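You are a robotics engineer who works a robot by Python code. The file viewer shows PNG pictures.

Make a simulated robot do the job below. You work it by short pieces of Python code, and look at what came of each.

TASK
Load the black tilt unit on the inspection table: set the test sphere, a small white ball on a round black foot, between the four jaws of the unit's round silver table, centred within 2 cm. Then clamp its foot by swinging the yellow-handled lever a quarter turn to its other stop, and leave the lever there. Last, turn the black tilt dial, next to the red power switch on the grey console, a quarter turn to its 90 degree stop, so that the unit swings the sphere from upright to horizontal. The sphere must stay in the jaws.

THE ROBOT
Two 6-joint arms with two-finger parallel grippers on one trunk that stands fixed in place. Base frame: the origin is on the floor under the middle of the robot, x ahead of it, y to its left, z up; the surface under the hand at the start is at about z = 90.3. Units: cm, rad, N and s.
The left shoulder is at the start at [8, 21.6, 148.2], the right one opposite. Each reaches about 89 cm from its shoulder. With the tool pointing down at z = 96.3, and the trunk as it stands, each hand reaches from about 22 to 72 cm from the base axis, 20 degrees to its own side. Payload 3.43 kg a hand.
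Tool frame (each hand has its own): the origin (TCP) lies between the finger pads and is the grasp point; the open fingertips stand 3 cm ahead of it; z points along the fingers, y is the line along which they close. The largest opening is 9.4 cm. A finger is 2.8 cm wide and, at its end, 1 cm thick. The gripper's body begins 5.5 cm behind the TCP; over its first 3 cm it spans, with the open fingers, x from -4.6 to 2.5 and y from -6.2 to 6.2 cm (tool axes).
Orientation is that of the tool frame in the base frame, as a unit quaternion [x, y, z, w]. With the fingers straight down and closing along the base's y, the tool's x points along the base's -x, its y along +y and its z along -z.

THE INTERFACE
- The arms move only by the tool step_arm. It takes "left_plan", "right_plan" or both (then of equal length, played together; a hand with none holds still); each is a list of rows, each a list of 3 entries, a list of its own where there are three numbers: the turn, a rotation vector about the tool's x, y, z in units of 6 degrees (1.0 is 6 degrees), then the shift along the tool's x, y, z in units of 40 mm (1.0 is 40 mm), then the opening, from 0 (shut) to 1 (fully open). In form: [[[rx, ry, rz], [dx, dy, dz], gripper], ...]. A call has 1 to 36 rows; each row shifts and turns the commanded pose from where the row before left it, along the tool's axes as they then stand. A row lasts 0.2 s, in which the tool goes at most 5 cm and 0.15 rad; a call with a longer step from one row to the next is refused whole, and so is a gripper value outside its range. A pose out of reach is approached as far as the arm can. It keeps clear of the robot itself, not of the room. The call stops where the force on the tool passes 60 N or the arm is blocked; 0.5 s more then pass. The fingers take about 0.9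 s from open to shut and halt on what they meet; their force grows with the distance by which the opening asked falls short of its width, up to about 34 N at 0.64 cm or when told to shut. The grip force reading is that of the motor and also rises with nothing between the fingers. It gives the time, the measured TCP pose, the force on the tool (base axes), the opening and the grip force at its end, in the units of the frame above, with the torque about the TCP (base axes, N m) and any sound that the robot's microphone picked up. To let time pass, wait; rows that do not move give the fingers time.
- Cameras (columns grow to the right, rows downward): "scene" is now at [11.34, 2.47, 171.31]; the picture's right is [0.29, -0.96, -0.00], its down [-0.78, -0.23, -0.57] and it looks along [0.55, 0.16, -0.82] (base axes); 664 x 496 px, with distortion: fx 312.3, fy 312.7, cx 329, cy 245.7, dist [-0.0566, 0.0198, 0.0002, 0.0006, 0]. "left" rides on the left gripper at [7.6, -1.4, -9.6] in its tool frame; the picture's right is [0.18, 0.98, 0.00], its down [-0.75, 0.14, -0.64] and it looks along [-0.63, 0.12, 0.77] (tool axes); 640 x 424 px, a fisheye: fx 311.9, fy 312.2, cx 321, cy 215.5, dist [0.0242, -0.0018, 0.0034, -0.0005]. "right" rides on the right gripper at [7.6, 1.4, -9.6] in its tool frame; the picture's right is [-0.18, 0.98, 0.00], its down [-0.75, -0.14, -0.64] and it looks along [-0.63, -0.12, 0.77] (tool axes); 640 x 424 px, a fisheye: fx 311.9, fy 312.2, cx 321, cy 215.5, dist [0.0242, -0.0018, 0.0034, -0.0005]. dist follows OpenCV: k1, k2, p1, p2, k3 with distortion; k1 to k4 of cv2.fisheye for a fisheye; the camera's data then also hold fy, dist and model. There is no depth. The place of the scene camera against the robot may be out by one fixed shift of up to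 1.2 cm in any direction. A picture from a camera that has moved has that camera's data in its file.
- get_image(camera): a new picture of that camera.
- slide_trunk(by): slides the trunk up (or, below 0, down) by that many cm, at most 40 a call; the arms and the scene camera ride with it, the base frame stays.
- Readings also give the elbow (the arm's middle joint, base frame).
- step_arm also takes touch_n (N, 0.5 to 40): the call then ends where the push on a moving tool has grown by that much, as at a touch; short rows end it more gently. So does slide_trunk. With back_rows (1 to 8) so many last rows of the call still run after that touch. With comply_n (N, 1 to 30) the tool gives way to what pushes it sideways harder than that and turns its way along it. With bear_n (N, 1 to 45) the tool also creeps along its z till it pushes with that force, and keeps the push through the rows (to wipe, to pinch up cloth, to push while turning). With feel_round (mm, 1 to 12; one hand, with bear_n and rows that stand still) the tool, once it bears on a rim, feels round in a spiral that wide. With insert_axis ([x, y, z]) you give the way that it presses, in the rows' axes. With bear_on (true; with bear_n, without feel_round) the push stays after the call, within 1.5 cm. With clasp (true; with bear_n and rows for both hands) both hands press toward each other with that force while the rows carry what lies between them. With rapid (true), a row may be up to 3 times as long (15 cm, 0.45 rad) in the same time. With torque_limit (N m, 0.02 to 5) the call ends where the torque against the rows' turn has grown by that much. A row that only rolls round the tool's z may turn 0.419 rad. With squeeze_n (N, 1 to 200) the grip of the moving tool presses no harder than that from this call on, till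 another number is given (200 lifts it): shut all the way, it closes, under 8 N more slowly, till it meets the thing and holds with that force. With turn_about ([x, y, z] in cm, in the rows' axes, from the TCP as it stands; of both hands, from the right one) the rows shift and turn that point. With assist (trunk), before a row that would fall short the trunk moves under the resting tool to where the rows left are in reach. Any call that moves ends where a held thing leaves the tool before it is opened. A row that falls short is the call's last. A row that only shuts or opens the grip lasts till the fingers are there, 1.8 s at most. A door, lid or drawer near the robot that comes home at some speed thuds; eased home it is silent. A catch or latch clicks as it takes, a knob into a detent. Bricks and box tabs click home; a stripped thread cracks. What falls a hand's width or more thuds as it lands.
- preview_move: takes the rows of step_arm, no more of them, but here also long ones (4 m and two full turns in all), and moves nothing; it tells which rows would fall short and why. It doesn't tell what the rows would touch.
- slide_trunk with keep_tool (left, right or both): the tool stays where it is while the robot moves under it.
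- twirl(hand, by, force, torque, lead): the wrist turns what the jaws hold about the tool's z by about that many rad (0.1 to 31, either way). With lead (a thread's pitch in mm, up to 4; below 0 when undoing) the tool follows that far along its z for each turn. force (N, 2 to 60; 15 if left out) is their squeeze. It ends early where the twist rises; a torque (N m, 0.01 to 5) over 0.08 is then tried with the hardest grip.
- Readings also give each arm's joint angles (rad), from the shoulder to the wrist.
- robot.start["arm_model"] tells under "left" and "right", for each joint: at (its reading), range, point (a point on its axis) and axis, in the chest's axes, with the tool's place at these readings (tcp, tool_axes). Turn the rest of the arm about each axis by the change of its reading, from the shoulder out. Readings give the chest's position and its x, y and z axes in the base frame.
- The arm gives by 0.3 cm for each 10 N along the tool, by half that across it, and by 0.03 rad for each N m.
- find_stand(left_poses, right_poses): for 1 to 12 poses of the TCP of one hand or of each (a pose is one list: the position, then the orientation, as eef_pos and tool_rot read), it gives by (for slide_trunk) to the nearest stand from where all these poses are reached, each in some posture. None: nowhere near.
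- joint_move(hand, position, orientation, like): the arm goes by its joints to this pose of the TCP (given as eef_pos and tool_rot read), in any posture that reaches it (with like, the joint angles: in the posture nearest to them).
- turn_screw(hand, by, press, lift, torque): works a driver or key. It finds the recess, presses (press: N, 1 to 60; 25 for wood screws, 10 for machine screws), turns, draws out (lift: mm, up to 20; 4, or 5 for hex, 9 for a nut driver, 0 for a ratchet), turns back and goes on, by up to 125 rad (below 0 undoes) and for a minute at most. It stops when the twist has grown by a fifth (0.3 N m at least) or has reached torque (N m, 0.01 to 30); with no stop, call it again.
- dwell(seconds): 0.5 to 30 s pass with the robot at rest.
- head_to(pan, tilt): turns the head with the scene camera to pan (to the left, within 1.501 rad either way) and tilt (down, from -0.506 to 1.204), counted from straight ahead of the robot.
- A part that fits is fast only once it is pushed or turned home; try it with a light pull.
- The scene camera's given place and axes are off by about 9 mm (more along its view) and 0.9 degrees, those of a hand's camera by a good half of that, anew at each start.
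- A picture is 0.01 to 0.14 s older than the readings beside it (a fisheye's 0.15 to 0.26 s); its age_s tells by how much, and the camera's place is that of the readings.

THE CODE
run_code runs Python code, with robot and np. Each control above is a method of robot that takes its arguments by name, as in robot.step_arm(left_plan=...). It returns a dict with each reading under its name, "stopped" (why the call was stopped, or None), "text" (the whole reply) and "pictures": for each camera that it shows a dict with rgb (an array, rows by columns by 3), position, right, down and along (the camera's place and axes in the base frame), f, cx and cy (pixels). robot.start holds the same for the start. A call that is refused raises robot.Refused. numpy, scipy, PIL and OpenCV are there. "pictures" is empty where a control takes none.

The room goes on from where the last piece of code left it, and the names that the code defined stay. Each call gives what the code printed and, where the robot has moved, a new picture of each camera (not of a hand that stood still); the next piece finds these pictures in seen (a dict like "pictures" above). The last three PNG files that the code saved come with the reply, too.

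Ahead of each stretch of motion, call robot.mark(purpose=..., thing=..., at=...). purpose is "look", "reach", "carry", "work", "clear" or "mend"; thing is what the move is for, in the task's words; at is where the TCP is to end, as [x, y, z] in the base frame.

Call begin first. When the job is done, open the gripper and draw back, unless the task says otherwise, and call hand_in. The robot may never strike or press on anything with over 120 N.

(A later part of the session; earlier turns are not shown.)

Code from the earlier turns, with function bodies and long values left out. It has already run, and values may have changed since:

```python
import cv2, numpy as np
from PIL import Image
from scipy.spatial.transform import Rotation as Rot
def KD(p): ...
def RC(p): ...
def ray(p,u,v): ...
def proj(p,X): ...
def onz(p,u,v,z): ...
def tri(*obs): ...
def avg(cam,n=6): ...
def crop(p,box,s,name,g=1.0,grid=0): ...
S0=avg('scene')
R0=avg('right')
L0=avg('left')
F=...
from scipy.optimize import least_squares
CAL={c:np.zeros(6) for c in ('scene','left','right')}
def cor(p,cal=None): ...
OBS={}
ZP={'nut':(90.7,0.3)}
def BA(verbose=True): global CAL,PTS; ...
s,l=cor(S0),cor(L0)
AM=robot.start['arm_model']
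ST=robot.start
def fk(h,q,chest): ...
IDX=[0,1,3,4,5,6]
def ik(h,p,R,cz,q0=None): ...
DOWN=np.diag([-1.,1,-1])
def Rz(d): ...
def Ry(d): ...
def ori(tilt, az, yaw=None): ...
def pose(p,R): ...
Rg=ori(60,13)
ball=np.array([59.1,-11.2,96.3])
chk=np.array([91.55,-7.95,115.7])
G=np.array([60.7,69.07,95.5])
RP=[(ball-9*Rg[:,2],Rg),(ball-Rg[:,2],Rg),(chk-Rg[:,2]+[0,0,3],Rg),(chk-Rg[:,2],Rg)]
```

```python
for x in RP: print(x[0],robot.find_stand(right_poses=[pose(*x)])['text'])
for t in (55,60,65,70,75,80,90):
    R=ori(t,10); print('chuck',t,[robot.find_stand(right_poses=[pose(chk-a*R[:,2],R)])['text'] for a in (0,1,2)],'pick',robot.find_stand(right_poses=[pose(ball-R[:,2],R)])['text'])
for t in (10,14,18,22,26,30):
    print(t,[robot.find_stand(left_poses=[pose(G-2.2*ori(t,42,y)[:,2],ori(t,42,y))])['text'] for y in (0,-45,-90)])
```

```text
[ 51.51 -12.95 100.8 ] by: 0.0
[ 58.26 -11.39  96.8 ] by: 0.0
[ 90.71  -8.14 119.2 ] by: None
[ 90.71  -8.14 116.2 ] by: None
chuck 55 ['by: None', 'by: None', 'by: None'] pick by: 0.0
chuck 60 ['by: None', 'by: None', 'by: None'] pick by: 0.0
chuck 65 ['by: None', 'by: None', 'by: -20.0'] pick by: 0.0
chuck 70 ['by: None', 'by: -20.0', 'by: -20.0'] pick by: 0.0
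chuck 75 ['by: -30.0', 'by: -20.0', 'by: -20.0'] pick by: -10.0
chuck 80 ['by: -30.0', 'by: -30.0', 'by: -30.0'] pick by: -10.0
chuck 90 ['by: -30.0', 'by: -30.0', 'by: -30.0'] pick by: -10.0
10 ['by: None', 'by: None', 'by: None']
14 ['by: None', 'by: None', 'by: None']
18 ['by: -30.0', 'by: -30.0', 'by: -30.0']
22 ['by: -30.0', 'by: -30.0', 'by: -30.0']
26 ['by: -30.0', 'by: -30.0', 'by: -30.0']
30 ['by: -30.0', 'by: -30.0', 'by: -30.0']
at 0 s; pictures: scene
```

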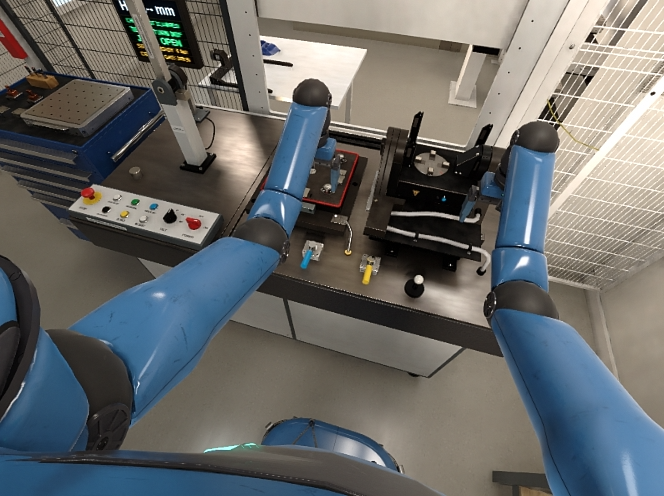

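```python
from scipy.spatial.transform import Slerp
from scipy.interpolate import PchipInterpolator
def cur(h,st=None):
    st=st or ST
    return np.array(st[h+'_eef_pos'],float),Rot.from_quat(st[h+'_tool_rot']).as_matrix()
def torows(start,poses,grips):
    p,R=start; rows=[]
    if np.isscalar(grips): grips=[grips]*len(poses)
    for (p2,R2),g in zip(poses,grips):
        rows.append([(Rot.from_matrix(R.T@R2).as_rotvec()/np.radians(6)).tolist(),(R.T@(p2-p)/4).tolist(),float(g)]); p,R=p2,R2
    return rows
def path(wps,n,ease=True):
    ps=np.array([w[0] for w in wps],float); rs=Rot.from_matrix([w[1] for w in wps])
    d=[max(np.linalg.norm(ps[i+1]-ps[i]),30*(rs[i].inv()*rs[i+1]).magnitude(),1e-3) for i in range(len(wps)-1)]
    t=np.r_[0,np.cumsum(d)];t/=t[-1]; f=PchipInterpolator(t,ps); sl=Slerp(t,rs)
    u=np.arange(1,n+1)/n
    if ease: u=0.35*u+0.65*(3*u**2-2*u**3)
    u=np.clip(u,0,1)
    return [(f(x),sl(x).as_matrix()) for x in u]
def prev(h,wps,n=20):
    return robot.preview_move(**{h+'_plan':torows(cur(h),path([cur(h)]+wps,n),1)})['text']
up=np.array([0,0,24.])
for t in (60,65):
    R=ori(t,11); print('chuck',t,prev('right',[(chk-1.2*R[:,2]+up,R)]))
for t in (8,11,14):
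    R=ori(t,42,-45); print('dial',t,prev('left',[(np.array([60,45,119.]),ori(20,30,-20)),(G-2.2*R[:,2]+up,R)]))
```

```text
chuck 60 every row is in reach
chuck 65 every row is in reach
dial 8 left hand would fall short: row 1, 2, 3, 4, 5, 6, 7 (row 1: joint 5 at its end (1 is at the shoulder); short by 0.8 cm and 0.017 rad; another posture of the arm reaches the last pose; with assist the robot looks for a place from which the rows are in reach)
dial 11 left hand would fall short: row 1, 2, 3, 4, 5, 6, 7 (row 1: joint 5 at its end (1 is at the shoulder); short by 0.8 cm and 0.017 rad; another posture of the arm reaches the last pose; with assist the robot looks for a place from which the rows are in reach)
dial 14 left hand would fall short: row 1, 2, 3, 4, 5, 6, 8 (row 1: joint 5 at its end (1 is at the shoulder); short by 0.8 cm and 0.017 rad; another posture of the arm reaches the last pose; with assist the robot looks for a place from which the rows are in reach)
at 0 s; pictures: scene
```

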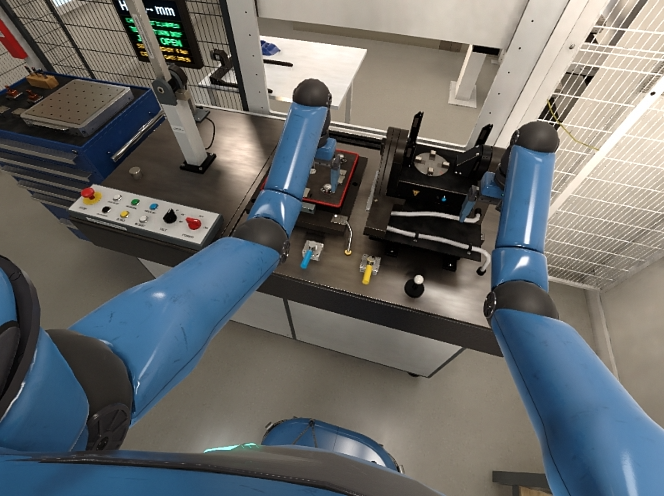

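```python
def jpath(h,p,R,n):
    q0=np.array(ST[h+'_joint angles']); ch=np.array(ST['chest position']); q1,e=ik(h,p,R,ch[2],q0); print(h,'ik',q1,e)
    p0,R0_=cur(h); a0,b0,_=fk(h,q0,ch); a1,_,_=fk(h,q1,ch); out=[]
    for u in np.arange(1,n+1)/n:
        u=0.35*u+0.65*(3*u**2-2*u**3); a,b,_=fk(h,q0+(q1-q0)*u,ch)
        out.append((a+(p0-a0)*(1-u)+(p-a1)*u,Rot.from_matrix(b).as_matrix()))
    return out
Rg=ori(62,13); pR=ball-8*Rg[:,2]+[0,0,2+17]
Rd=ori(13,42,0); pL=G-9.5*Rd[:,2]+[0,0,17]
a=jpath('right',pR,Rg,15); b=jpath('left',pL,Rd,15)
for x,y in zip(a[::2],b[::2]): print(x[0],y[0])
rr=torows(cur('right'),a,np.linspace(1,.65,15)); ll=torows(cur('left'),b,np.linspace(1,.36,15))
print(robot.preview_move(left_plan=ll,right_plan=rr)['text'])
print(max(np.linalg.norm(r[1])*4 for r in rr+ll),max(np.linalg.norm(r[0])*.1047 for r in rr+ll))
```

```text
right ik [-0.17 -0.1   0.    2.35  0.05 -1.17 -0.04] 0.0
left ik [ 0.73  1.05  0.    0.9  -0.   -1.72 -0.73] 0.0
[ 68.12 -21.14 115.61] [ 68.56  22.98 117.01]
[ 67.8  -19.93 113.8 ] [ 69.23  27.77 117.45]
[ 66.75 -18.3  112.15] [ 69.49  34.62 118.1 ]
[ 64.66 -16.53 111.54] [ 68.78  42.68 118.9 ]
[ 61.56 -14.95 112.4 ] [ 66.9   50.97 119.77]
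[ 57.91 -13.79 114.53] [ 64.12  58.45 120.61]
[ 54.49 -13.09 117.12] [ 61.19  64.24 121.32]
[ 52.22 -12.79 119.06] [ 59.11  67.64 121.76]
every row is in reach
4.276544397499306 0.09742492542419626
at 0 s; pictures: scene
```

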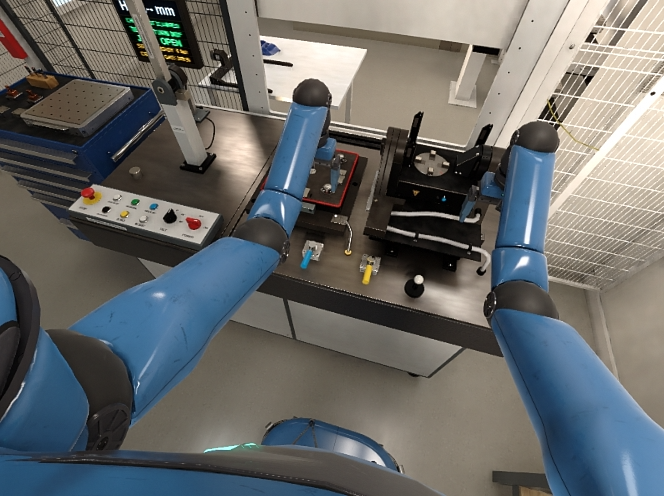

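```python
a2=path([cur('right'),(pR,Rg)],15); rr2=torows(cur('right'),a2,np.linspace(1,.65,15))
t=robot.preview_move(left_plan=ll,right_plan=rr2)['text']; print(t)
if t.startswith('every'): rr=rr2
robot.mark(purpose='reach',thing='test sphere',at=(ball-1.2*Rg[:,2]).tolist())
ST=robot.step_arm(left_plan=ll,right_plan=rr); print(ST['text'])
def snap(c,n=5):
    p=avg(c,n); p['cam']=c; return p
S1,L1,R1=snap('scene'),snap('left'),snap('right')
```

```text
every row is in reach
t: 3.5
left_eef_pos: [58.96, 67.45, 121.96]
left_tool_rot: [-0.001, 0.994, 0.076, 0.083]
left_force: [-0.1, 1.1, -0.2]
left_wrist_torque: [-0.04, 0.01, 0.02]
left_finger_gap: 3.35
left_finger_force: 0.1
left_joint angles: [0.733, 1.047, 0.0, 0.911, 0.0, -1.733, -0.731]
left_elbow: [32.88, 43.85, 133.01]
right_eef_pos: [52.28, -12.8, 119.08]
right_tool_rot: [-0.097, 0.852, 0.059, 0.511]
right_force: [0.2, 0.1, 0.1]
right_wrist_torque: [-0.02, 0.02, 0.01]
right_finger_gap: 6.1
right_finger_force: 0.1
right_joint angles: [-0.173, -0.101, 0.0, 2.349, 0.052, -1.168, -0.045]
right_elbow: [8.24, -21.76, 111.82]
left joints allow a turn about the tool's z of: [2.269, -3.665]
right joints allow a turn about the tool's z of: [2.967, -2.967]
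trunk travel left (down, up): [-81.3, 2.7]
chest position: [0.0, 0.05, 148.07]
chest axes: [[1.0, 0.0, -0.0001], [0.0, 1.0, -0.0001], [0.0001, 0.0001, 1.0]]
head pan, tilt: [0.29, 0.958]
at 4 s; pictures: scene, right, left
```

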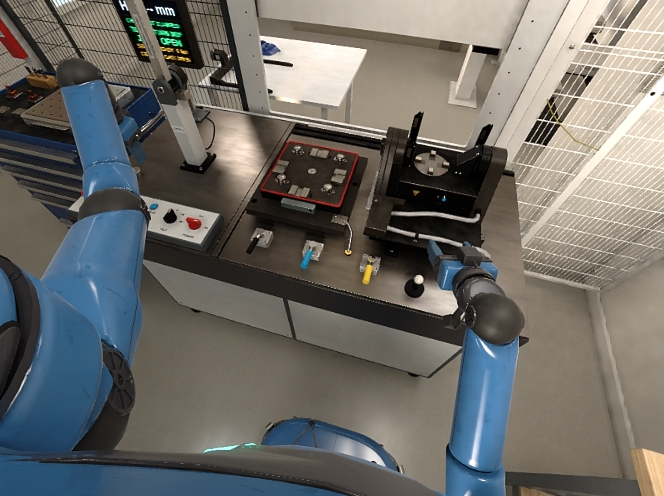

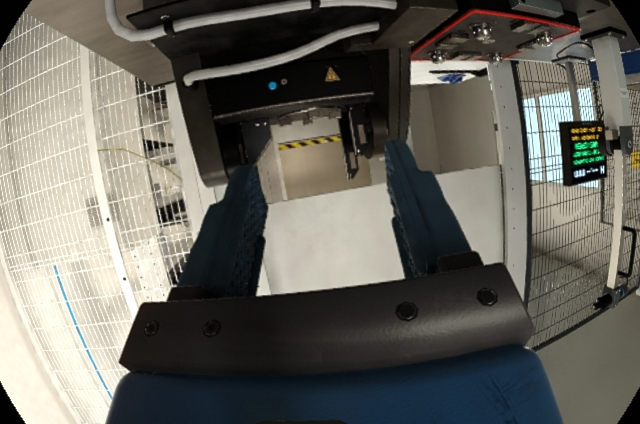

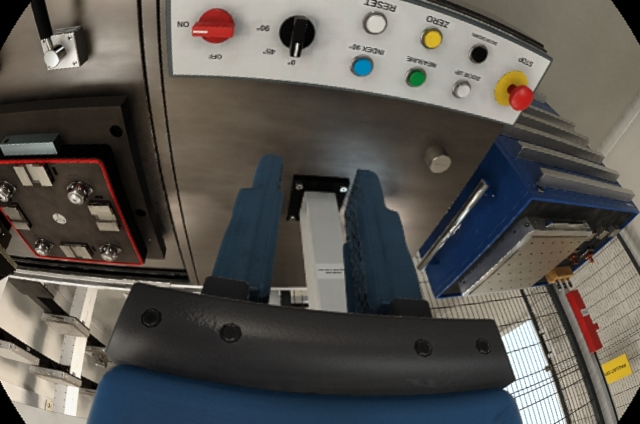

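```python
crop(R1,(230,55,400,200),7,'a.png',0.6,10)
crop(L1,(160,0,400,100),5,'b.png',0.6,10)
Image.fromarray(R1['rgb']).crop((555,115,615,190)).resize((600,750),Image.BICUBIC).rotate(180).save('c.png')
```

```text
at 4 s; pictures: a.png, b.png, c.png
```

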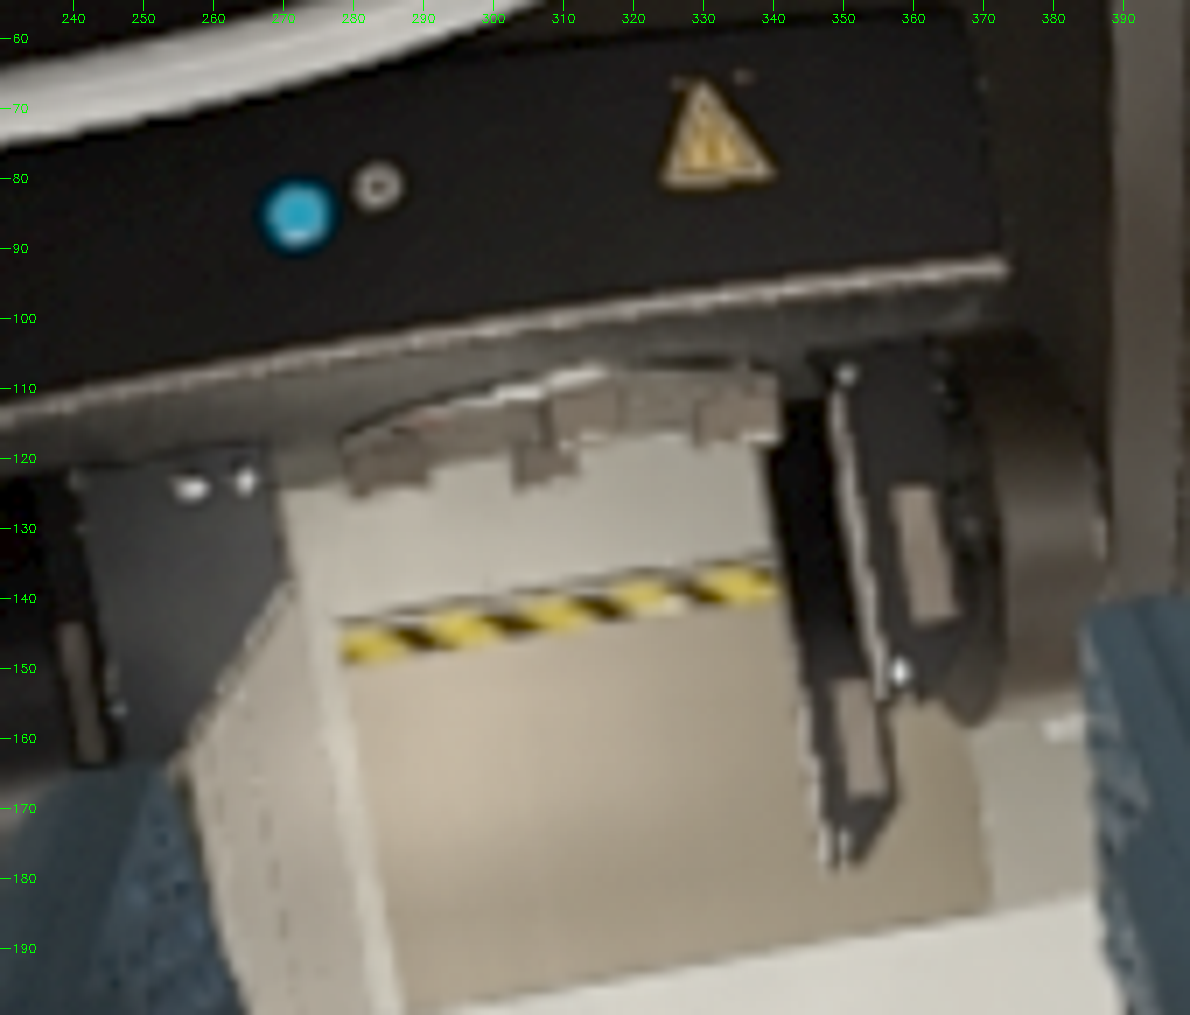

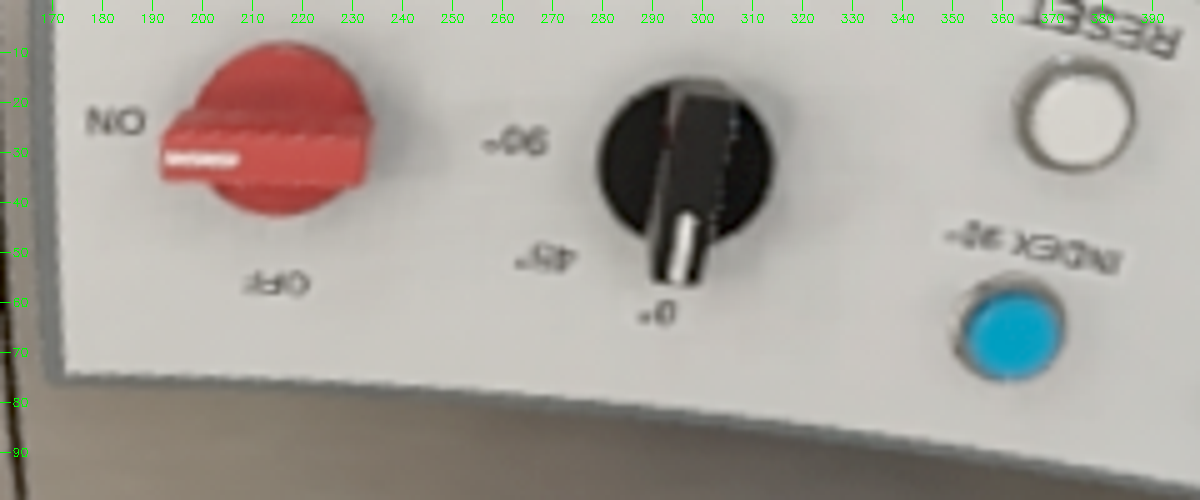

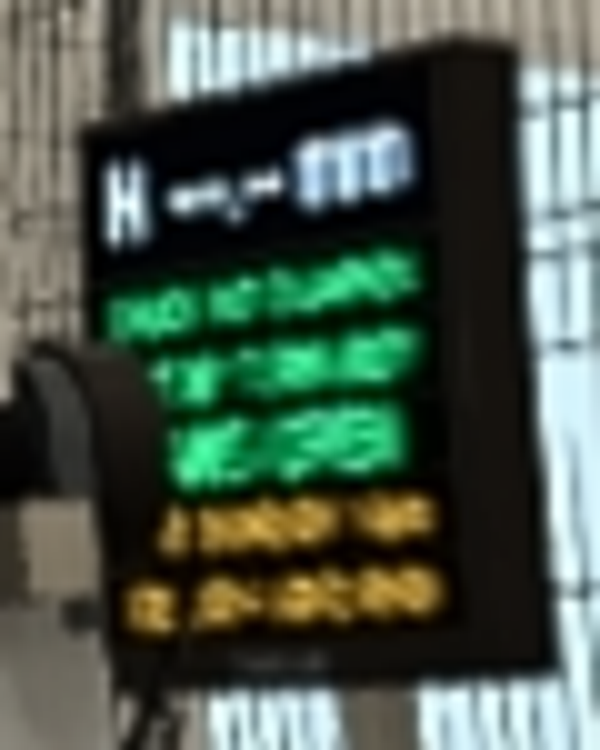

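```python
robot.mark(purpose='reach',thing='test sphere',at=(ball-1.2*Rg[:,2]).tolist())
ST=robot.slide_trunk(by=-17); print(ST['text'])
S2,L2,R2=snap('scene'),snap('left'),snap('right')
crop(R2,(220,0,560,170),4,'a.png',0.6,20)
crop(L2,(130,20,450,200),4,'b.png',0.6,20)
crop(S2,(350,60,520,280),6,'c.png',0.6,10)
```

```text
t: 6.2
left_eef_pos: [59.01, 67.57, 104.92]
left_tool_rot: [-0.001, 0.994, 0.076, 0.083]
left_force: [-0.5, -0.3, -0.3]
left_wrist_torque: [0.01, 0.0, -0.04]
left_finger_gap: 3.35
left_finger_force: 0.1
left_joint angles: [0.733, 1.051, 0.0, 0.909, -0.002, -1.733, -0.731]
left_elbow: [32.88, 43.67, 116.47]
right_eef_pos: [52.23, -12.74, 102.12]
right_tool_rot: [-0.097, 0.852, 0.059, 0.511]
right_force: [0.3, -0.3, -0.3]
right_wrist_torque: [0.0, 0.01, 0.05]
right_finger_gap: 6.1
right_finger_force: 0.0
right_joint angles: [-0.173, -0.099, 0.0, 2.349, 0.052, -1.169, -0.044]
right_elbow: [8.07, -21.41, 94.97]
trunk travel left (down, up): [-64.3, 19.7]
chest position: [-0.07, -0.01, 131.18]
chest axes: [[1.0, 0.0, 0.0001], [0.0, 1.0, 0.0], [-0.0001, 0.0, 1.0]]
head pan, tilt: [0.29, 0.958]
at 6 s; pictures: scene, right, left, a.png, b.png, c.png
```

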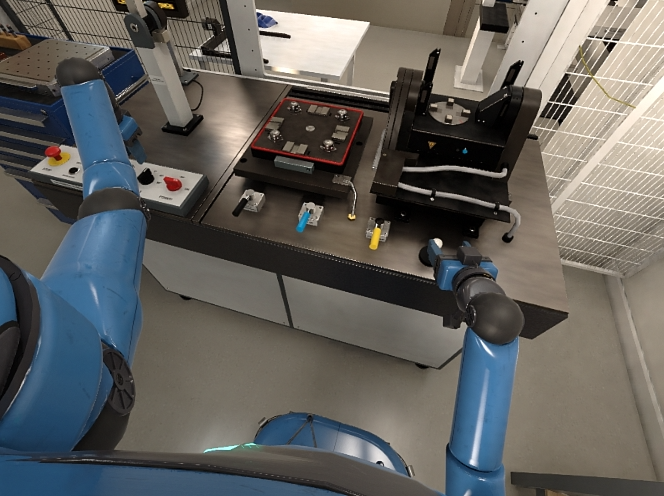

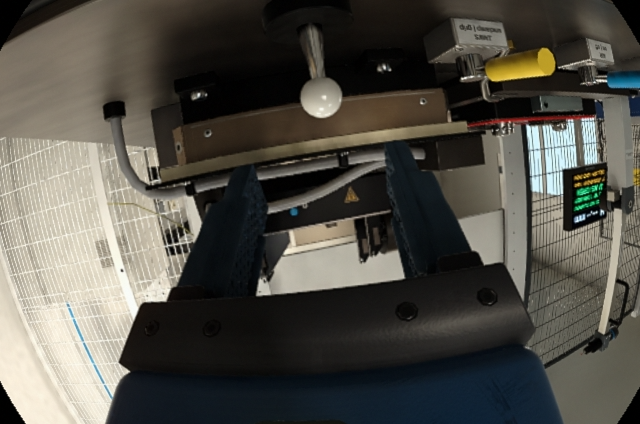

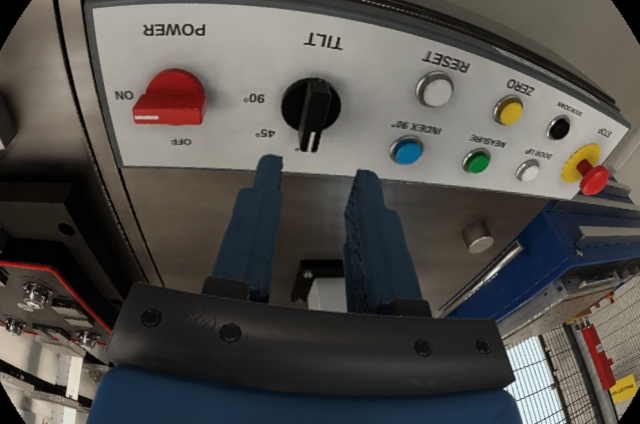

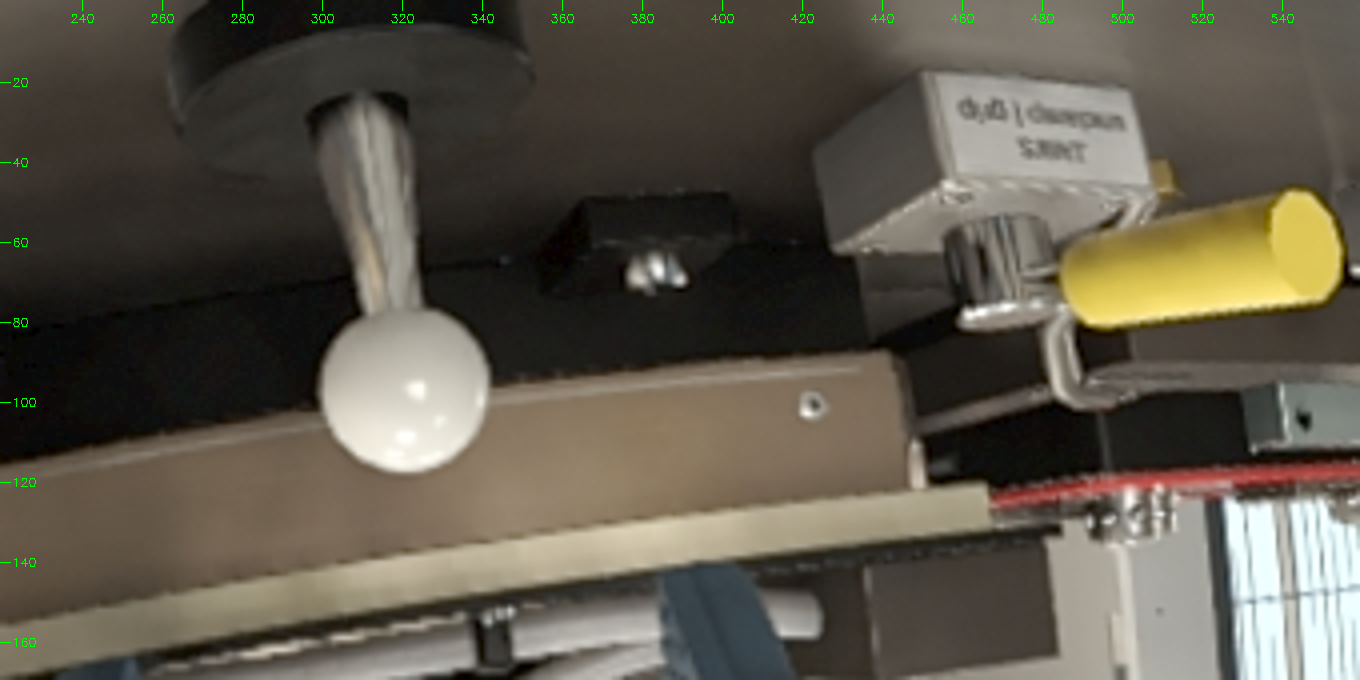

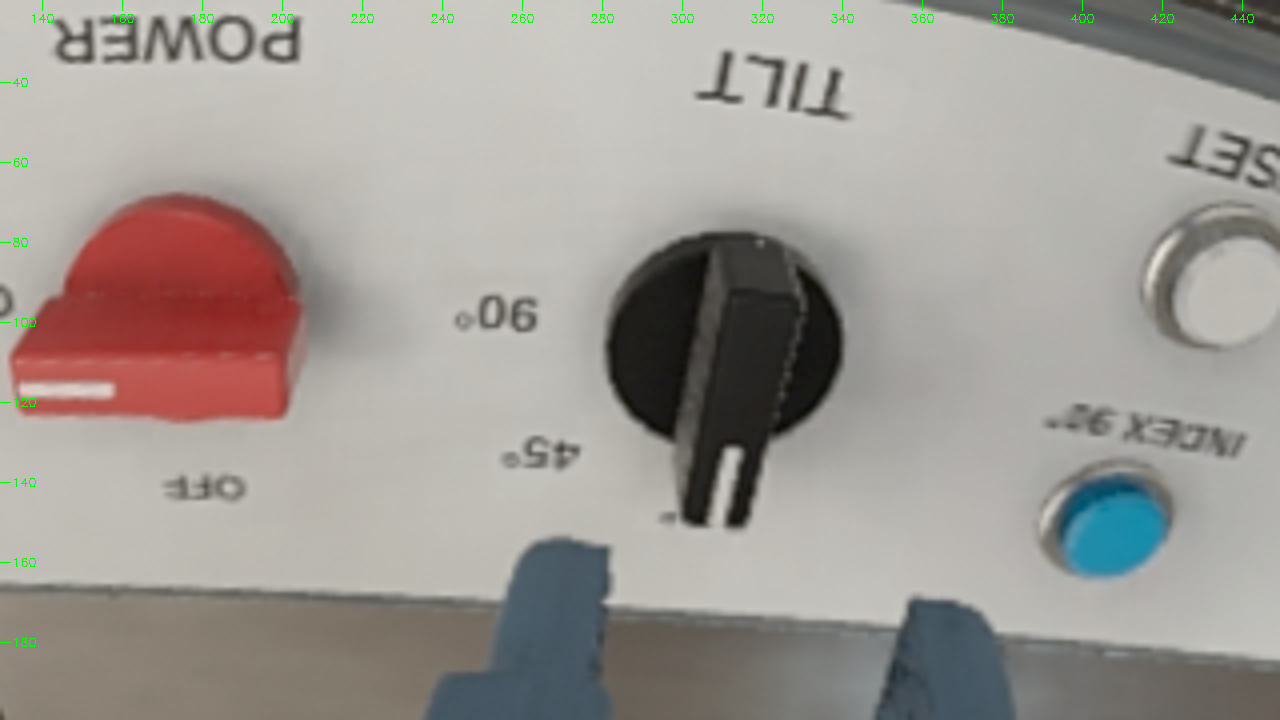

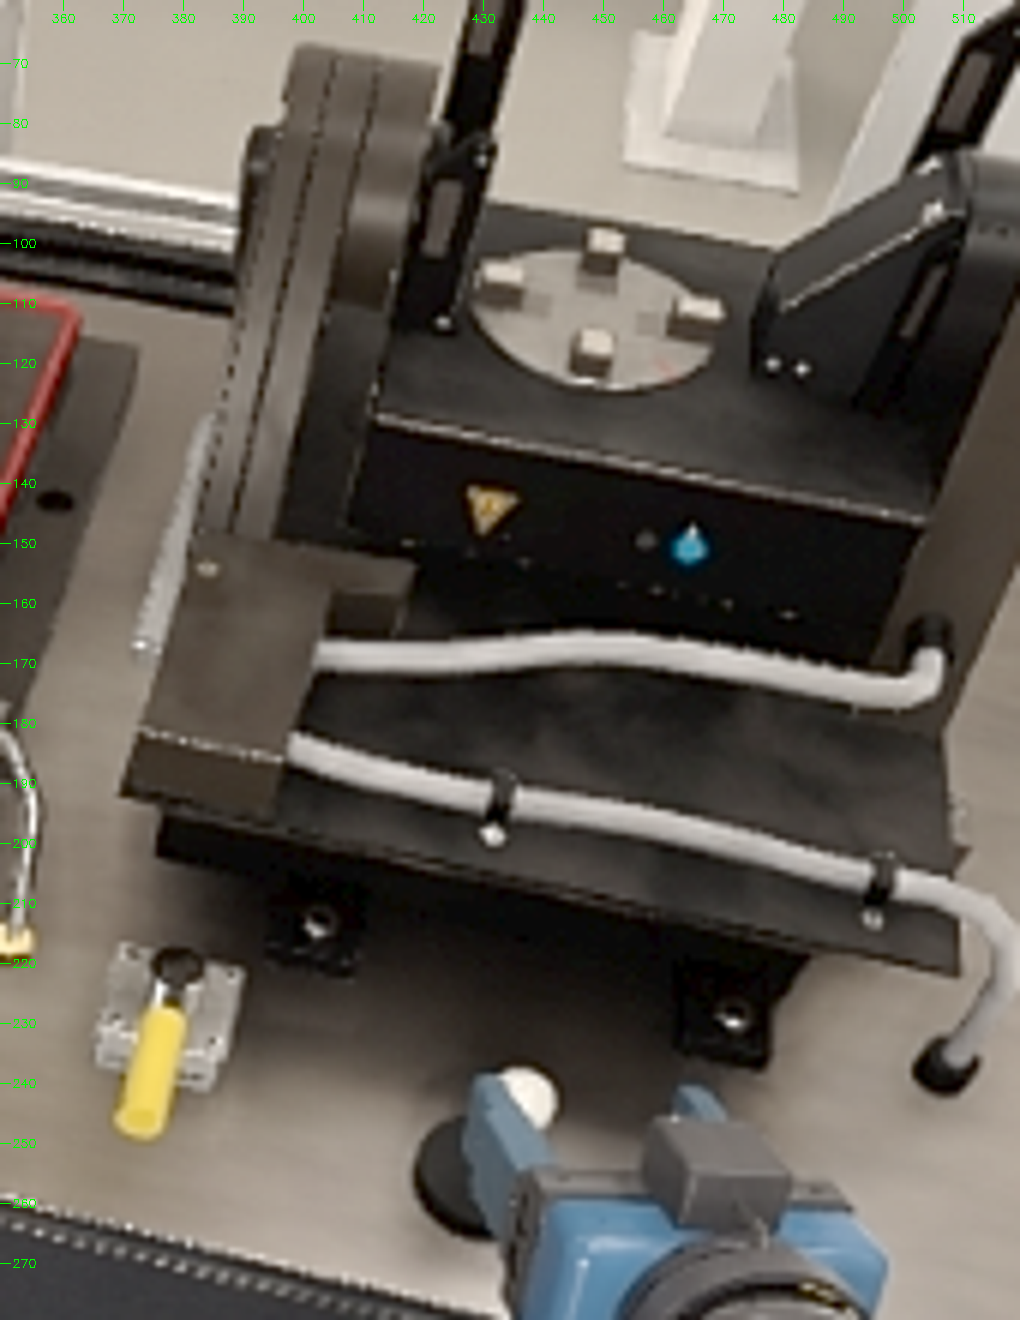

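```python
OBS['ball']=[(S0,418.3,279),(R2,320.4,96.5),(S2,436.3,243)]
OBS['blue']+=[(R1,272,85.2),(S2,464.3,150.8),(R2,293.8,212.5)]
OBS['corner']+=[(R1,373,92.5),(S2,412.3,128.8)]
OBS['b1']+=[(R1,350.5,108),(S2,423.3,113.2)]
OBS['b2']+=[(R1,358,150.3),(S2,429.8,85.2)]
OBS['w1']+=[(R1,264.7,123.2),(S2,478.3,120)]
OBS['w2']+=[(R1,257,124.2),(S2,483.2,121)]
OBS['blockscrew']+=[(S2,384,154.3)]
OBS['platescrew']+=[(S2,431.6,198.5)]
OBS['ps2']=[(R0,305.3,100),(S2,495,212.5),(S0,468.5,252.5)]
OBS['hub']+=[(S2,379.2,220.3),(R2,472.5,78.5)]
OBS['lend']=[(S0,365,281.8),(S2,372.7,246.3),(R2,546,60.7)]
OBS['jn']=[(S0,430.3,168.8),(L0,35.5,272.3),(S2,448.7,115.7)]
OBS['jr']=[(S0,445.6,163),(L0,26.7,286),(S2,466,110.3)]
OBS['jf']=[(S0,432.7,151.5),(L0,61.5,311),(S2,450.3,99.2)]
OBS['jl']=[(S0,418,157.8),(S2,433.2,104.7),(R1,335,117.7)]
OBS['on']+=[(L1,182.7,24),(L2,124.5,95)]
OBS['off']+=[(L1,214.8,56.2),(L2,180.5,141.3)]
OBS['d45']+=[(L1,268.8,51.3),(L2,264.7,133)]
OBS['d0']+=[(L1,291,62.3)]
OBS['d90']=[(L1,262.7,27.8),(L2,253.7,98),(S0,180.5,221)]
OBS['cB']+=[(L1,172.3,74)]
OBS['mark0']=[(L1,297,42),(L2,312.8,131.2)]
OBS['mark1']=[(L1,294.8,56),(L2,308.5,150.5)]
OBS['barback']=[(L1,301,18.7),(L2,319.7,92.3)]
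OBS['disc']=[(L1,297,32.7),(L2,311,105)]
OBS['pm0']=[(L1,207,31.3),(L2,157.7,117),(L0,613.5,109.7)]
BA()
print('chuck',np.mean([PTS[k] for k in('jn','jr','jf','jl')],0))
r=cor(R2); B=PTS['ball']; d=np.linalg.norm(B-r['position'])
print('ball dia',d*np.linalg.norm(ray(r,299,96.5)[1]-ray(r,341.8,96.5)[1]))
for z in (91.3,91.5,91.8): print(onz(r,309,27,z),onz(r,262,25,z),onz(r,352,20,z),onz(r,305,6,z))
```

```text
scene [ 0.59  0.45 -0.11] [ 0.23  1.12 -0.01]
left [ 0.21 -0.96 -0.36] [-0.3  -0.07 -0.29]
right [-0.36 -0.01 -0.39] [0.13 0.13 0.01]
nut [65.37 10.14 90.79] [0.9, 0.2, 0.3]
hub [62.64  2.68 94.84] [0.5, 0.5, 0.3, 0.2, 0.5]
blockscrew [ 77.94   5.38 102.97] [0.4, 0.3, 0.6, 0.4]
platescrew [68.71 -8.35 99.99] [0.2, 0.3, 0.2, 0.1]
blue [ 80.7  -13.71 106.55] [0.2, 0.6, 1.7, 0.6, 0.6, 0.4]
corner [ 81.64  -0.01 109.13] [0.4, 0.6, 0.3, 0.5, 0.1]
ls1 [64.45  0.57 92.84] [0.2, 0.3, 0.4]
ls2 [64.47  4.77 92.8 ] [0.1, 0.1, 0.2]
w1 [ 87.89 -15.49 110.84] [0.9, 1.2, 2.2, 0.7]
w2 [ 89.69 -16.77 110.02] [1.1, 0.6, 1.2, 0.8]
b1 [ 87.98  -1.93 110.11] [0.4, 0.2, 0.4, 0.4]
b2 [ 87.91  -1.73 117.04] [0.4, 0.7, 0.6, 1.0, 1.1]
b3 [ 96.45  -1.49 121.53] [0.1, 0.0]
cA [53.68 53.87 93.54] [0.2, 0.1]
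cB [66.18 53.96 93.55] [0.5, 0.1, 0.1]
off [63.71 59.15 93.66] [0.4, 0.4, 1.5, 0.6]
on [59.75 55.35 93.62] [0.4, 0.4, 1.4, 0.5]
d0 [63.78 68.37 93.39] [0.4, 0.4, 0.1]
d45 [62.67 65.48 93.52] [0.2, 0.6, 1.0, 0.6]
ball [ 58.66 -11.38  96.15] [0.3, 0.1, 0.2]
ps2 [ 68.7  -23.34 100.05] [0.2, 0.4, 0.5]
lend [54.03  2.62 95.38] [0.4, 0.1, 0.1]
jn [ 86.96  -8.05 111.05] [0.1, 0.2, 0.3]
jr [ 90.95 -12.2  111.14] [0.2, 0.1, 0.1]
jf [ 95.02  -8.07 111.12] [0.3, 0.2, 0.2]
jl [ 91.    -4.02 111.02] [0.3, 0.5, 0.2]
d90 [59.75 64.48 93.65] [0.8, 0.3, 0.2]
mark0 [60.   68.28 96.68] [0.4, 0.2]
mark1 [61.72 68.33 96.46] [0.4, 0.2]
barback [57.52 68.28 96.14] [0.7, 0.3]
disc [59.88 68.41 93.68] [0.4, 0.2]
pm0 [59.73 58.67 96.39] [1.8, 0.5, 0.4]
chuck [ 90.98  -8.08 111.08]
ball dia 2.5813167623743465
[ 59.15 -11.24  91.3 ] [ 57.9  -14.19  91.3 ] [58.56 -8.53 91.3 ] [ 56.08 -11.78  91.3 ]
[ 58.69 -11.32  91.5 ] [ 57.47 -14.2   91.5 ] [58.12 -8.68 91.5 ] [ 55.7  -11.85  91.5 ]
[ 58.   -11.44  91.8 ] [ 56.82 -14.22  91.8 ] [57.45 -8.89 91.8 ] [ 55.12 -11.95  91.8 ]
at 6 s; pictures: none, as the robot has not moved
```

```python
ball=np.array([58.75,-11.35,96.2]); pg=ball-1.2*Rg[:,2]
def go(h,wps,n,g,**kw):
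    global ST
    rows=torows(cur(h),path([cur(h)]+wps,n),g)
    t=robot.preview_move(**{h+'_plan':rows})['text']
    if not t.startswith('every'): print(t); return False
    ST=robot.step_arm(**{h+'_plan':rows},**kw); show(h); return True
def show(h):
    o='left' if h=='right' else 'right'
    print('\n'.join(l for l in ST['text'].split('\n') if not l.startswith((o,'chest axes','head','trunk'))),'| stopped:',ST['stopped'])
robot.mark(purpose='reach',thing='test sphere',at=pg.tolist())
go('right',[(pg,Rg)],7,.65)
R3=snap('right'); S3=snap('scene')
p,R=cur('right')
print(proj(cor(R3),ball),proj(R3,ball))
for x in (0,.7,1.4):
  for y in (-3.05,3.05): print(x,y,proj(R3,p+R@[x,y,3]),proj(cor(R3),p+R@[x,y,3]))
crop(R3,(200,20,460,240),5,'a.png',0.6,20)
```

```text
t: 8.2
right_eef_pos: [57.65, -11.54, 96.8]
right_tool_rot: [-0.097, 0.85, 0.059, 0.514]
right_force: [-0.3, -0.3, -0.7]
right_wrist_torque: [0.03, 0.02, -0.02]
right_finger_gap: 6.1
right_finger_force: 0.1
right_joint angles: [-0.182, -0.026, 0.0, 2.08, 0.049, -0.967, -0.047]
right_elbow: [10.86, -21.25, 94.56]
right joints allow a turn about the tool's z of: [2.967, -2.967]
chest position: [-0.05, -0.0, 131.17] | stopped: None
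[[327.99 197.1 ]] [[320.36 195.55]]
0 -3.05 [[259.92 184.02]] [[267.88 185.65]]
0 3.05 [[386.41 164.07]] [[391.41 166.48]]
0.7 -3.05 [[255.61 172.01]] [[263.88 173.93]]
0.7 3.05 [[385.36 150.96]] [[390.55 153.79]]
1.4 -3.05 [[251.16 159.44]] [[259.73 161.66]]
1.4 3.05 [[384.16 137.2 ]] [[389.56 140.48]]
at 8 s; pictures: scene, right, a.png
```

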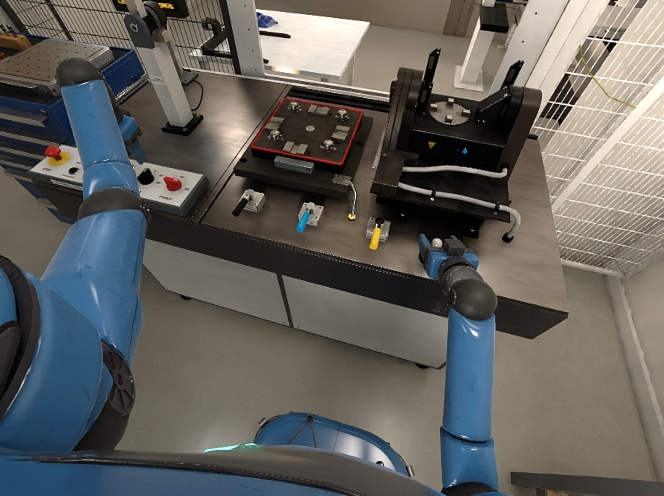

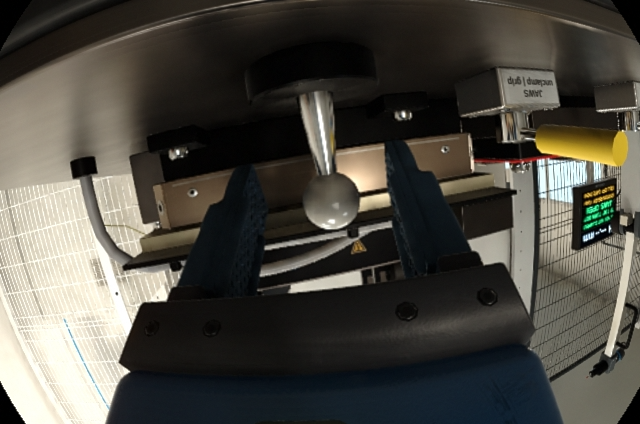

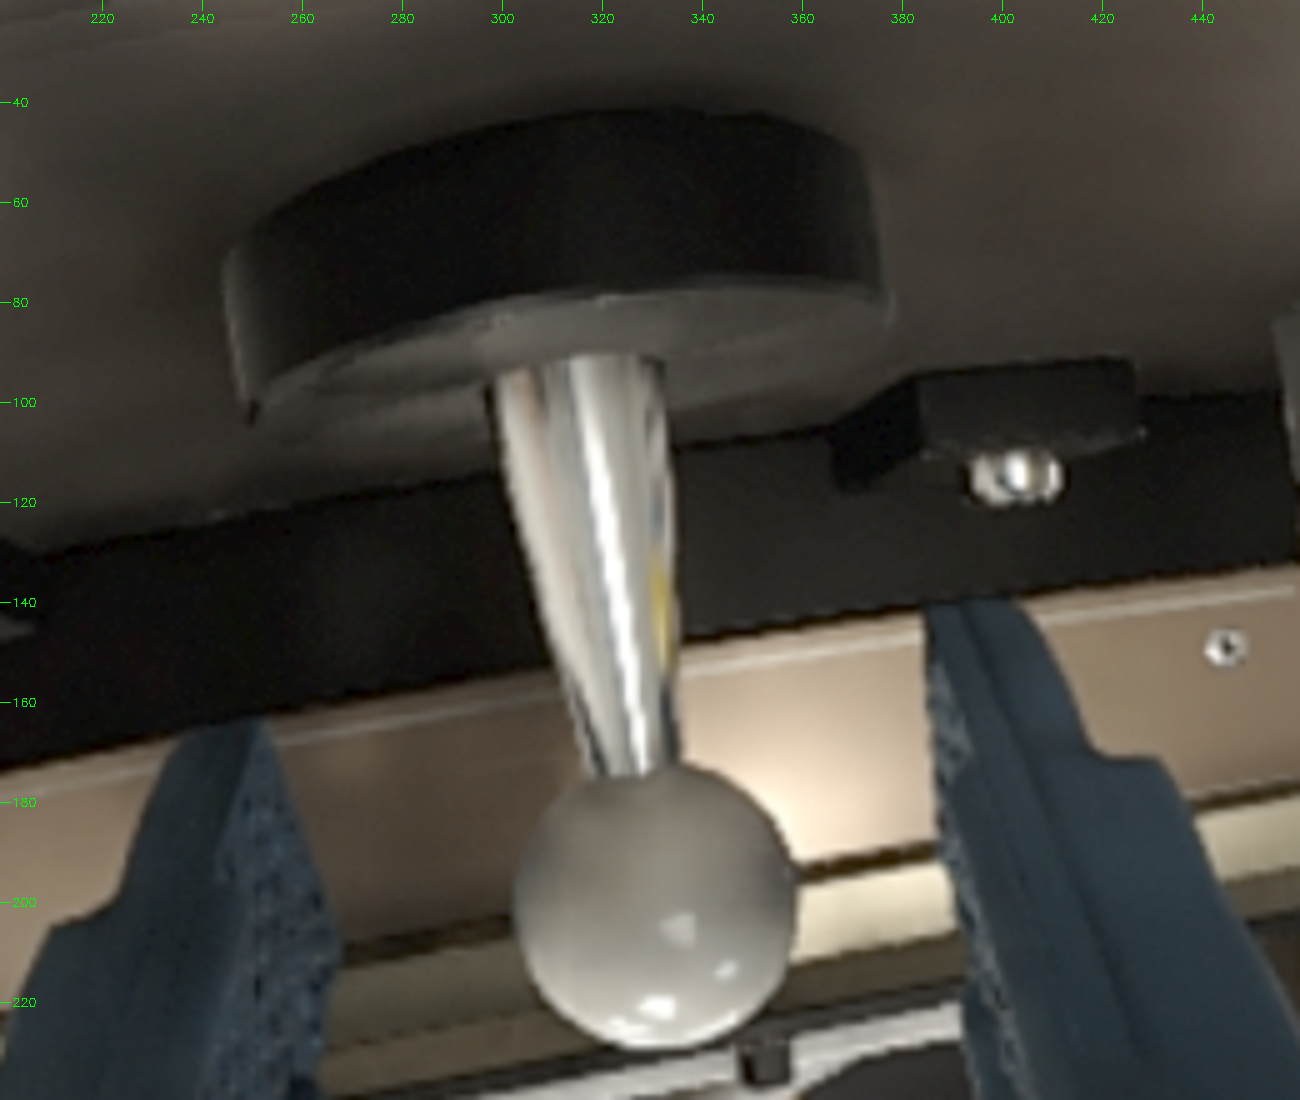

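```python
OBS['ball']+=[(R3,330.6,200.8)]
OBS['bs']=[(R2,422.5,100.5),(R3,444.8,149)]
OBS['bs2']=[(R2,208,133),(R3,193,193.3)]
for k in ('disc','pm0','w1'): OBS.pop(k)
pl,Rl=cur('left'); pr,Rr=cur('right')
FING=[(R3,pr,Rr,-3.05,(252,163.5)),(R3,pr,Rr,3.05,(385,140.5)),(L2,pl,Rl,-1.675,(281.5,156)),(L2,pl,Rl,1.675,(356.5,169.3)),
      (R0,*cur('right',robot.start),4.69,(418.5,137)),(L0,*cur('left',robot.start),-4.695,(217.5,147))]
def BA(verbose=True,only=None):
    global CAL,PTS,JIT
    names=list(OBS); X0=[tri(*[(cor(p),u,v) for p,u,v in OBS[k]])[0] for k in names]
    cams=list(CAL); sig={'scene':[.8,.8,1.0]+[.011]*3,'left':[.25,.25,.4]+[.006]*3,'right':[.25,.25,.4]+[.006]*3}
    pics={id(p):p for k in names for p,_,_ in OBS[k]}; ids=list(pics); N=len(names)
    per={i:([j for j,k in enumerate(names) for p,u,v in OBS[k] if id(p)==i],np.array([[u,v] for k in names for p,u,v in OBS[k] if id(p)==i])) for i in ids}
    def res(x):
        cal={c:x[6*i:6*i+6] for i,c in enumerate(cams)}; r=[cal[c]/sig[c] for c in cams]
        X=x[18:18+3*N].reshape(-1,3); J=x[18+3*N:-1].reshape(-1,3); r.append(J.ravel()/0.06)
        for n,i in enumerate(ids):
            e=((proj(cor(pics[i],cal),X[per[i][0]]-J[n])-per[i][1])/0.7).ravel(); r.append(e/(1+(e/2)**2)**.25)
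        for k in ZP: r.append([(X[names.index(k),2]-ZP[k][0])/ZP[k][1]])
        for pic,p,R,y,uv in FING: r.append((proj(cor(pic,cal),p+R@[x[-1],y,3])[0]-uv)/1.5)
        r.append([(x[-1]-1.2)/.4])
        return np.concatenate(r)
    s=least_squares(res,np.concatenate([CAL[c] for c in cams]+X0+[np.zeros(3*len(ids)),[1.2]]),x_scale='jac')
    CAL={c:s.x[6*i:6*i+6] for i,c in enumerate(cams)}; PTS={k:s.x[18+3*i:21+3*i] for i,k in enumerate(names)}
    JIT=dict(zip(ids,s.x[18+3*N:-1].reshape(-1,3)))
    print('cost',s.cost,'w',s.x[-1],'jit',np.abs(list(JIT.values())).max())
    for c in cams: print(c,CAL[c][:3],np.degrees(CAL[c][3:]))
    for k in (only or names): print(k,PTS[k],[round(float(np.linalg.norm(proj(cor(p),PTS[k]-JIT[id(p)])[0]-[u,v])),1) for p,u,v in OBS[k]])
BA()
print('ball in tool',Rr.T@(PTS['ball']-pr),'chuck',np.mean([PTS[k] for k in('jn','jr','jf','jl')],0))
print(Rr.T@(tri((R2,320.4,96.5),(R3,330.6,200.8))[0]-pr))
```

```text
cost 37.98667056237493 w 1.30144811139676 jit 0.07066161831597077
scene [0.65 0.14 0.1 ] [0.08 0.88 0.01]
left [ 0.37 -0.76 -0.24] [ 0.09  0.11 -0.15]
right [-0.08 -0.04 -0.25] [0.37 0.21 0.01]
nut [65.29 10.45 90.81] [0.7, 0.1, 0.2]
hub [62.61  2.97 94.86] [0.6, 0.3, 0.2, 0.2, 0.2]
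blockscrew [ 77.91   5.69 102.91] [0.2, 0.2, 0.5, 0.4]
platescrew [68.68 -8.02 99.96] [0.2, 0.3, 0.2, 0.1]
blue [ 80.67 -13.32 106.45] [0.3, 0.5, 2.2, 0.4, 0.6, 0.5]
corner [ 81.62   0.32 109.01] [0.5, 0.4, 0.3, 0.1, 0.2]
ls1 [64.39  0.89 92.86] [0.1, 0.2, 0.4]
ls2 [64.41  5.09 92.82] [0.1, 0.1, 0.1]
w2 [ 89.64 -16.37 109.84] [0.9, 0.7, 1.4, 0.8]
b1 [ 87.92  -1.57 109.96] [0.3, 0.2, 0.2, 0.4]
b2 [ 87.92  -1.4  116.88] [0.4, 0.7, 0.5, 0.8, 1.0]
b3 [ 96.44  -1.16 121.29] [0.1, 0.0]
cA [53.61 54.15 93.74] [0.0, 0.0]
cB [66.1  54.24 93.67] [0.3, 0.0, 0.1]
off [63.64 59.49 93.72] [0.3, 0.4, 0.7, 0.4]
on [59.7 55.7 93.7] [0.2, 0.2, 0.4, 0.2]
d0 [63.67 68.59 93.59] [0.2, 0.2, 0.1]
d45 [62.57 65.78 93.63] [0.2, 0.3, 0.4, 0.3]
ball [ 58.52 -11.05  96.25] [0.3, 0.5, 0.3, 0.3]
ps2 [ 68.69 -22.97  99.98] [0.2, 0.3, 0.3]
lend [54.07  2.9  95.43] [0.1, 0.0, 0.0]
jn [ 86.93  -7.69 110.9 ] [0.1, 0.2, 0.3]
jr [ 90.91 -11.82 110.95] [0.1, 0.0, 0.1]
jf [ 94.96  -7.7  110.92] [0.4, 0.3, 0.2]
jl [ 90.98  -3.64 110.84] [0.2, 0.3, 0.1]
d90 [59.71 64.78 93.69] [0.2, 0.1, 0.1]
mark0 [59.97 68.55 96.73] [0.1, 0.1]
mark1 [61.7  68.61 96.48] [0.1, 0.1]
barback [57.47 68.55 96.27] [0.2, 0.1]
bs [70.82  2.   95.39] [0.3, 0.2]
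bs2 [ 71.43 -20.51  95.47] [1.0, 0.7]
ball in tool [0.04 0.28 1.1 ] chuck [ 90.94  -7.71 110.9 ]
[-0.07  0.29  0.91]
at 8 s; pictures: none, as the robot has not moved
```

```python
robot.mark(purpose='reach',thing='test sphere',at=(pr+0.26*Rr[:,1]).tolist())
Z=[0,0,0]
ST=robot.step_arm(right_plan=[[Z,[0,.26/4,0],.45],[Z,Z,0],[Z,Z,0]],squeeze_n=25); show('right')
R4=snap('right'); P4=cur('right')
```

```text
t: 11.2
right_eef_pos: [57.64, -11.3, 96.66]
right_tool_rot: [-0.097, 0.851, 0.058, 0.513]
right_force: [-1.7, -0.4, -0.4]
right_mean force: [-0.18, 0.23, -0.08]
right_wrist_torque: [-0.01, 0.0, -0.05]
right_finger_gap: 2.42
right_finger_force: 19.9
right_joint angles: [-0.188, -0.028, 0.0, 2.082, 0.04, -0.97, -0.04]
right_elbow: [10.61, -21.15, 94.89]
right joints allow a turn about the tool's z of: [2.967, -2.967]
chest position: [0.04, -0.12, 131.17] | stopped: None
at 11 s; pictures: scene, right
```

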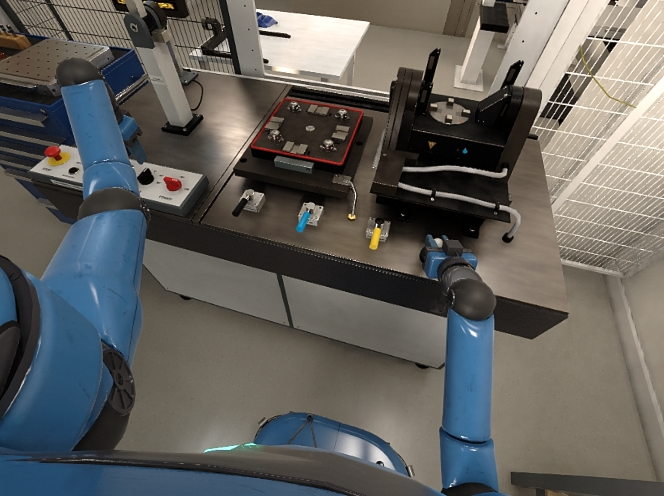

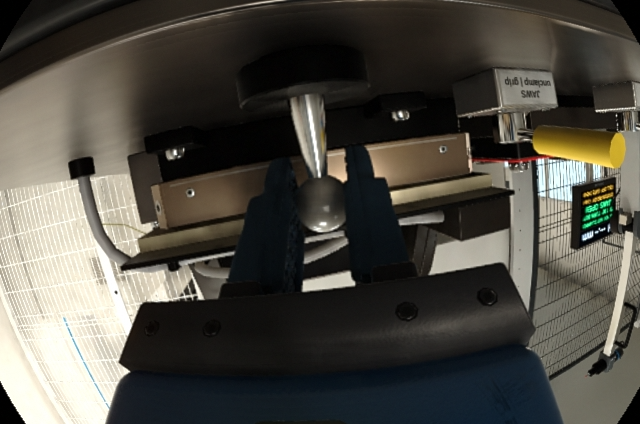

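```python
pr,Rr=cur('right'); off=PTS['ball']-pr; print(off, Rr.T@off)
C=np.array([90.94,-7.71,109.7])
wp=[np.array(w)-off for w in ([58.8,-11,101],[62,-10.7,110],[71,-9.8,117.3],[81,-8.7,119],[90.6,-7.75,118.4])]
robot.mark(purpose='carry',thing='test sphere',at=(C+[0,0,5.95]-off).tolist())
go('right',[(w,Rg) for w in wp],24,0)
R5=snap('right'); S5=snap('scene'); P5=cur('right')
crop(R5,(160,0,460,240),4,'a.png',0.6,20)
crop(S5,(400,50,520,150),8,'b.png',0.6,10)
```

```text
[ 0.88  0.25 -0.41] [-0.07  0.04  1.  ]
t: 16.4
right_eef_pos: [89.71, -8.31, 118.98]
right_tool_rot: [-0.097, 0.851, 0.058, 0.513]
right_force: [-0.4, 1.0, -3.3]
right_wrist_torque: [0.0, 0.03, -0.01]
right_finger_gap: 2.42
right_finger_force: 20.6
right_joint angles: [-0.141, 1.122, 0.0, 0.876, 0.094, -0.918, -0.098]
right_elbow: [42.01, -16.78, 118.65]
right joints allow a turn about the tool's z of: [2.967, -2.793]
chest position: [0.09, -0.11, 131.17] | stopped: None
at 16 s; pictures: scene, right, a.png, b.png
```

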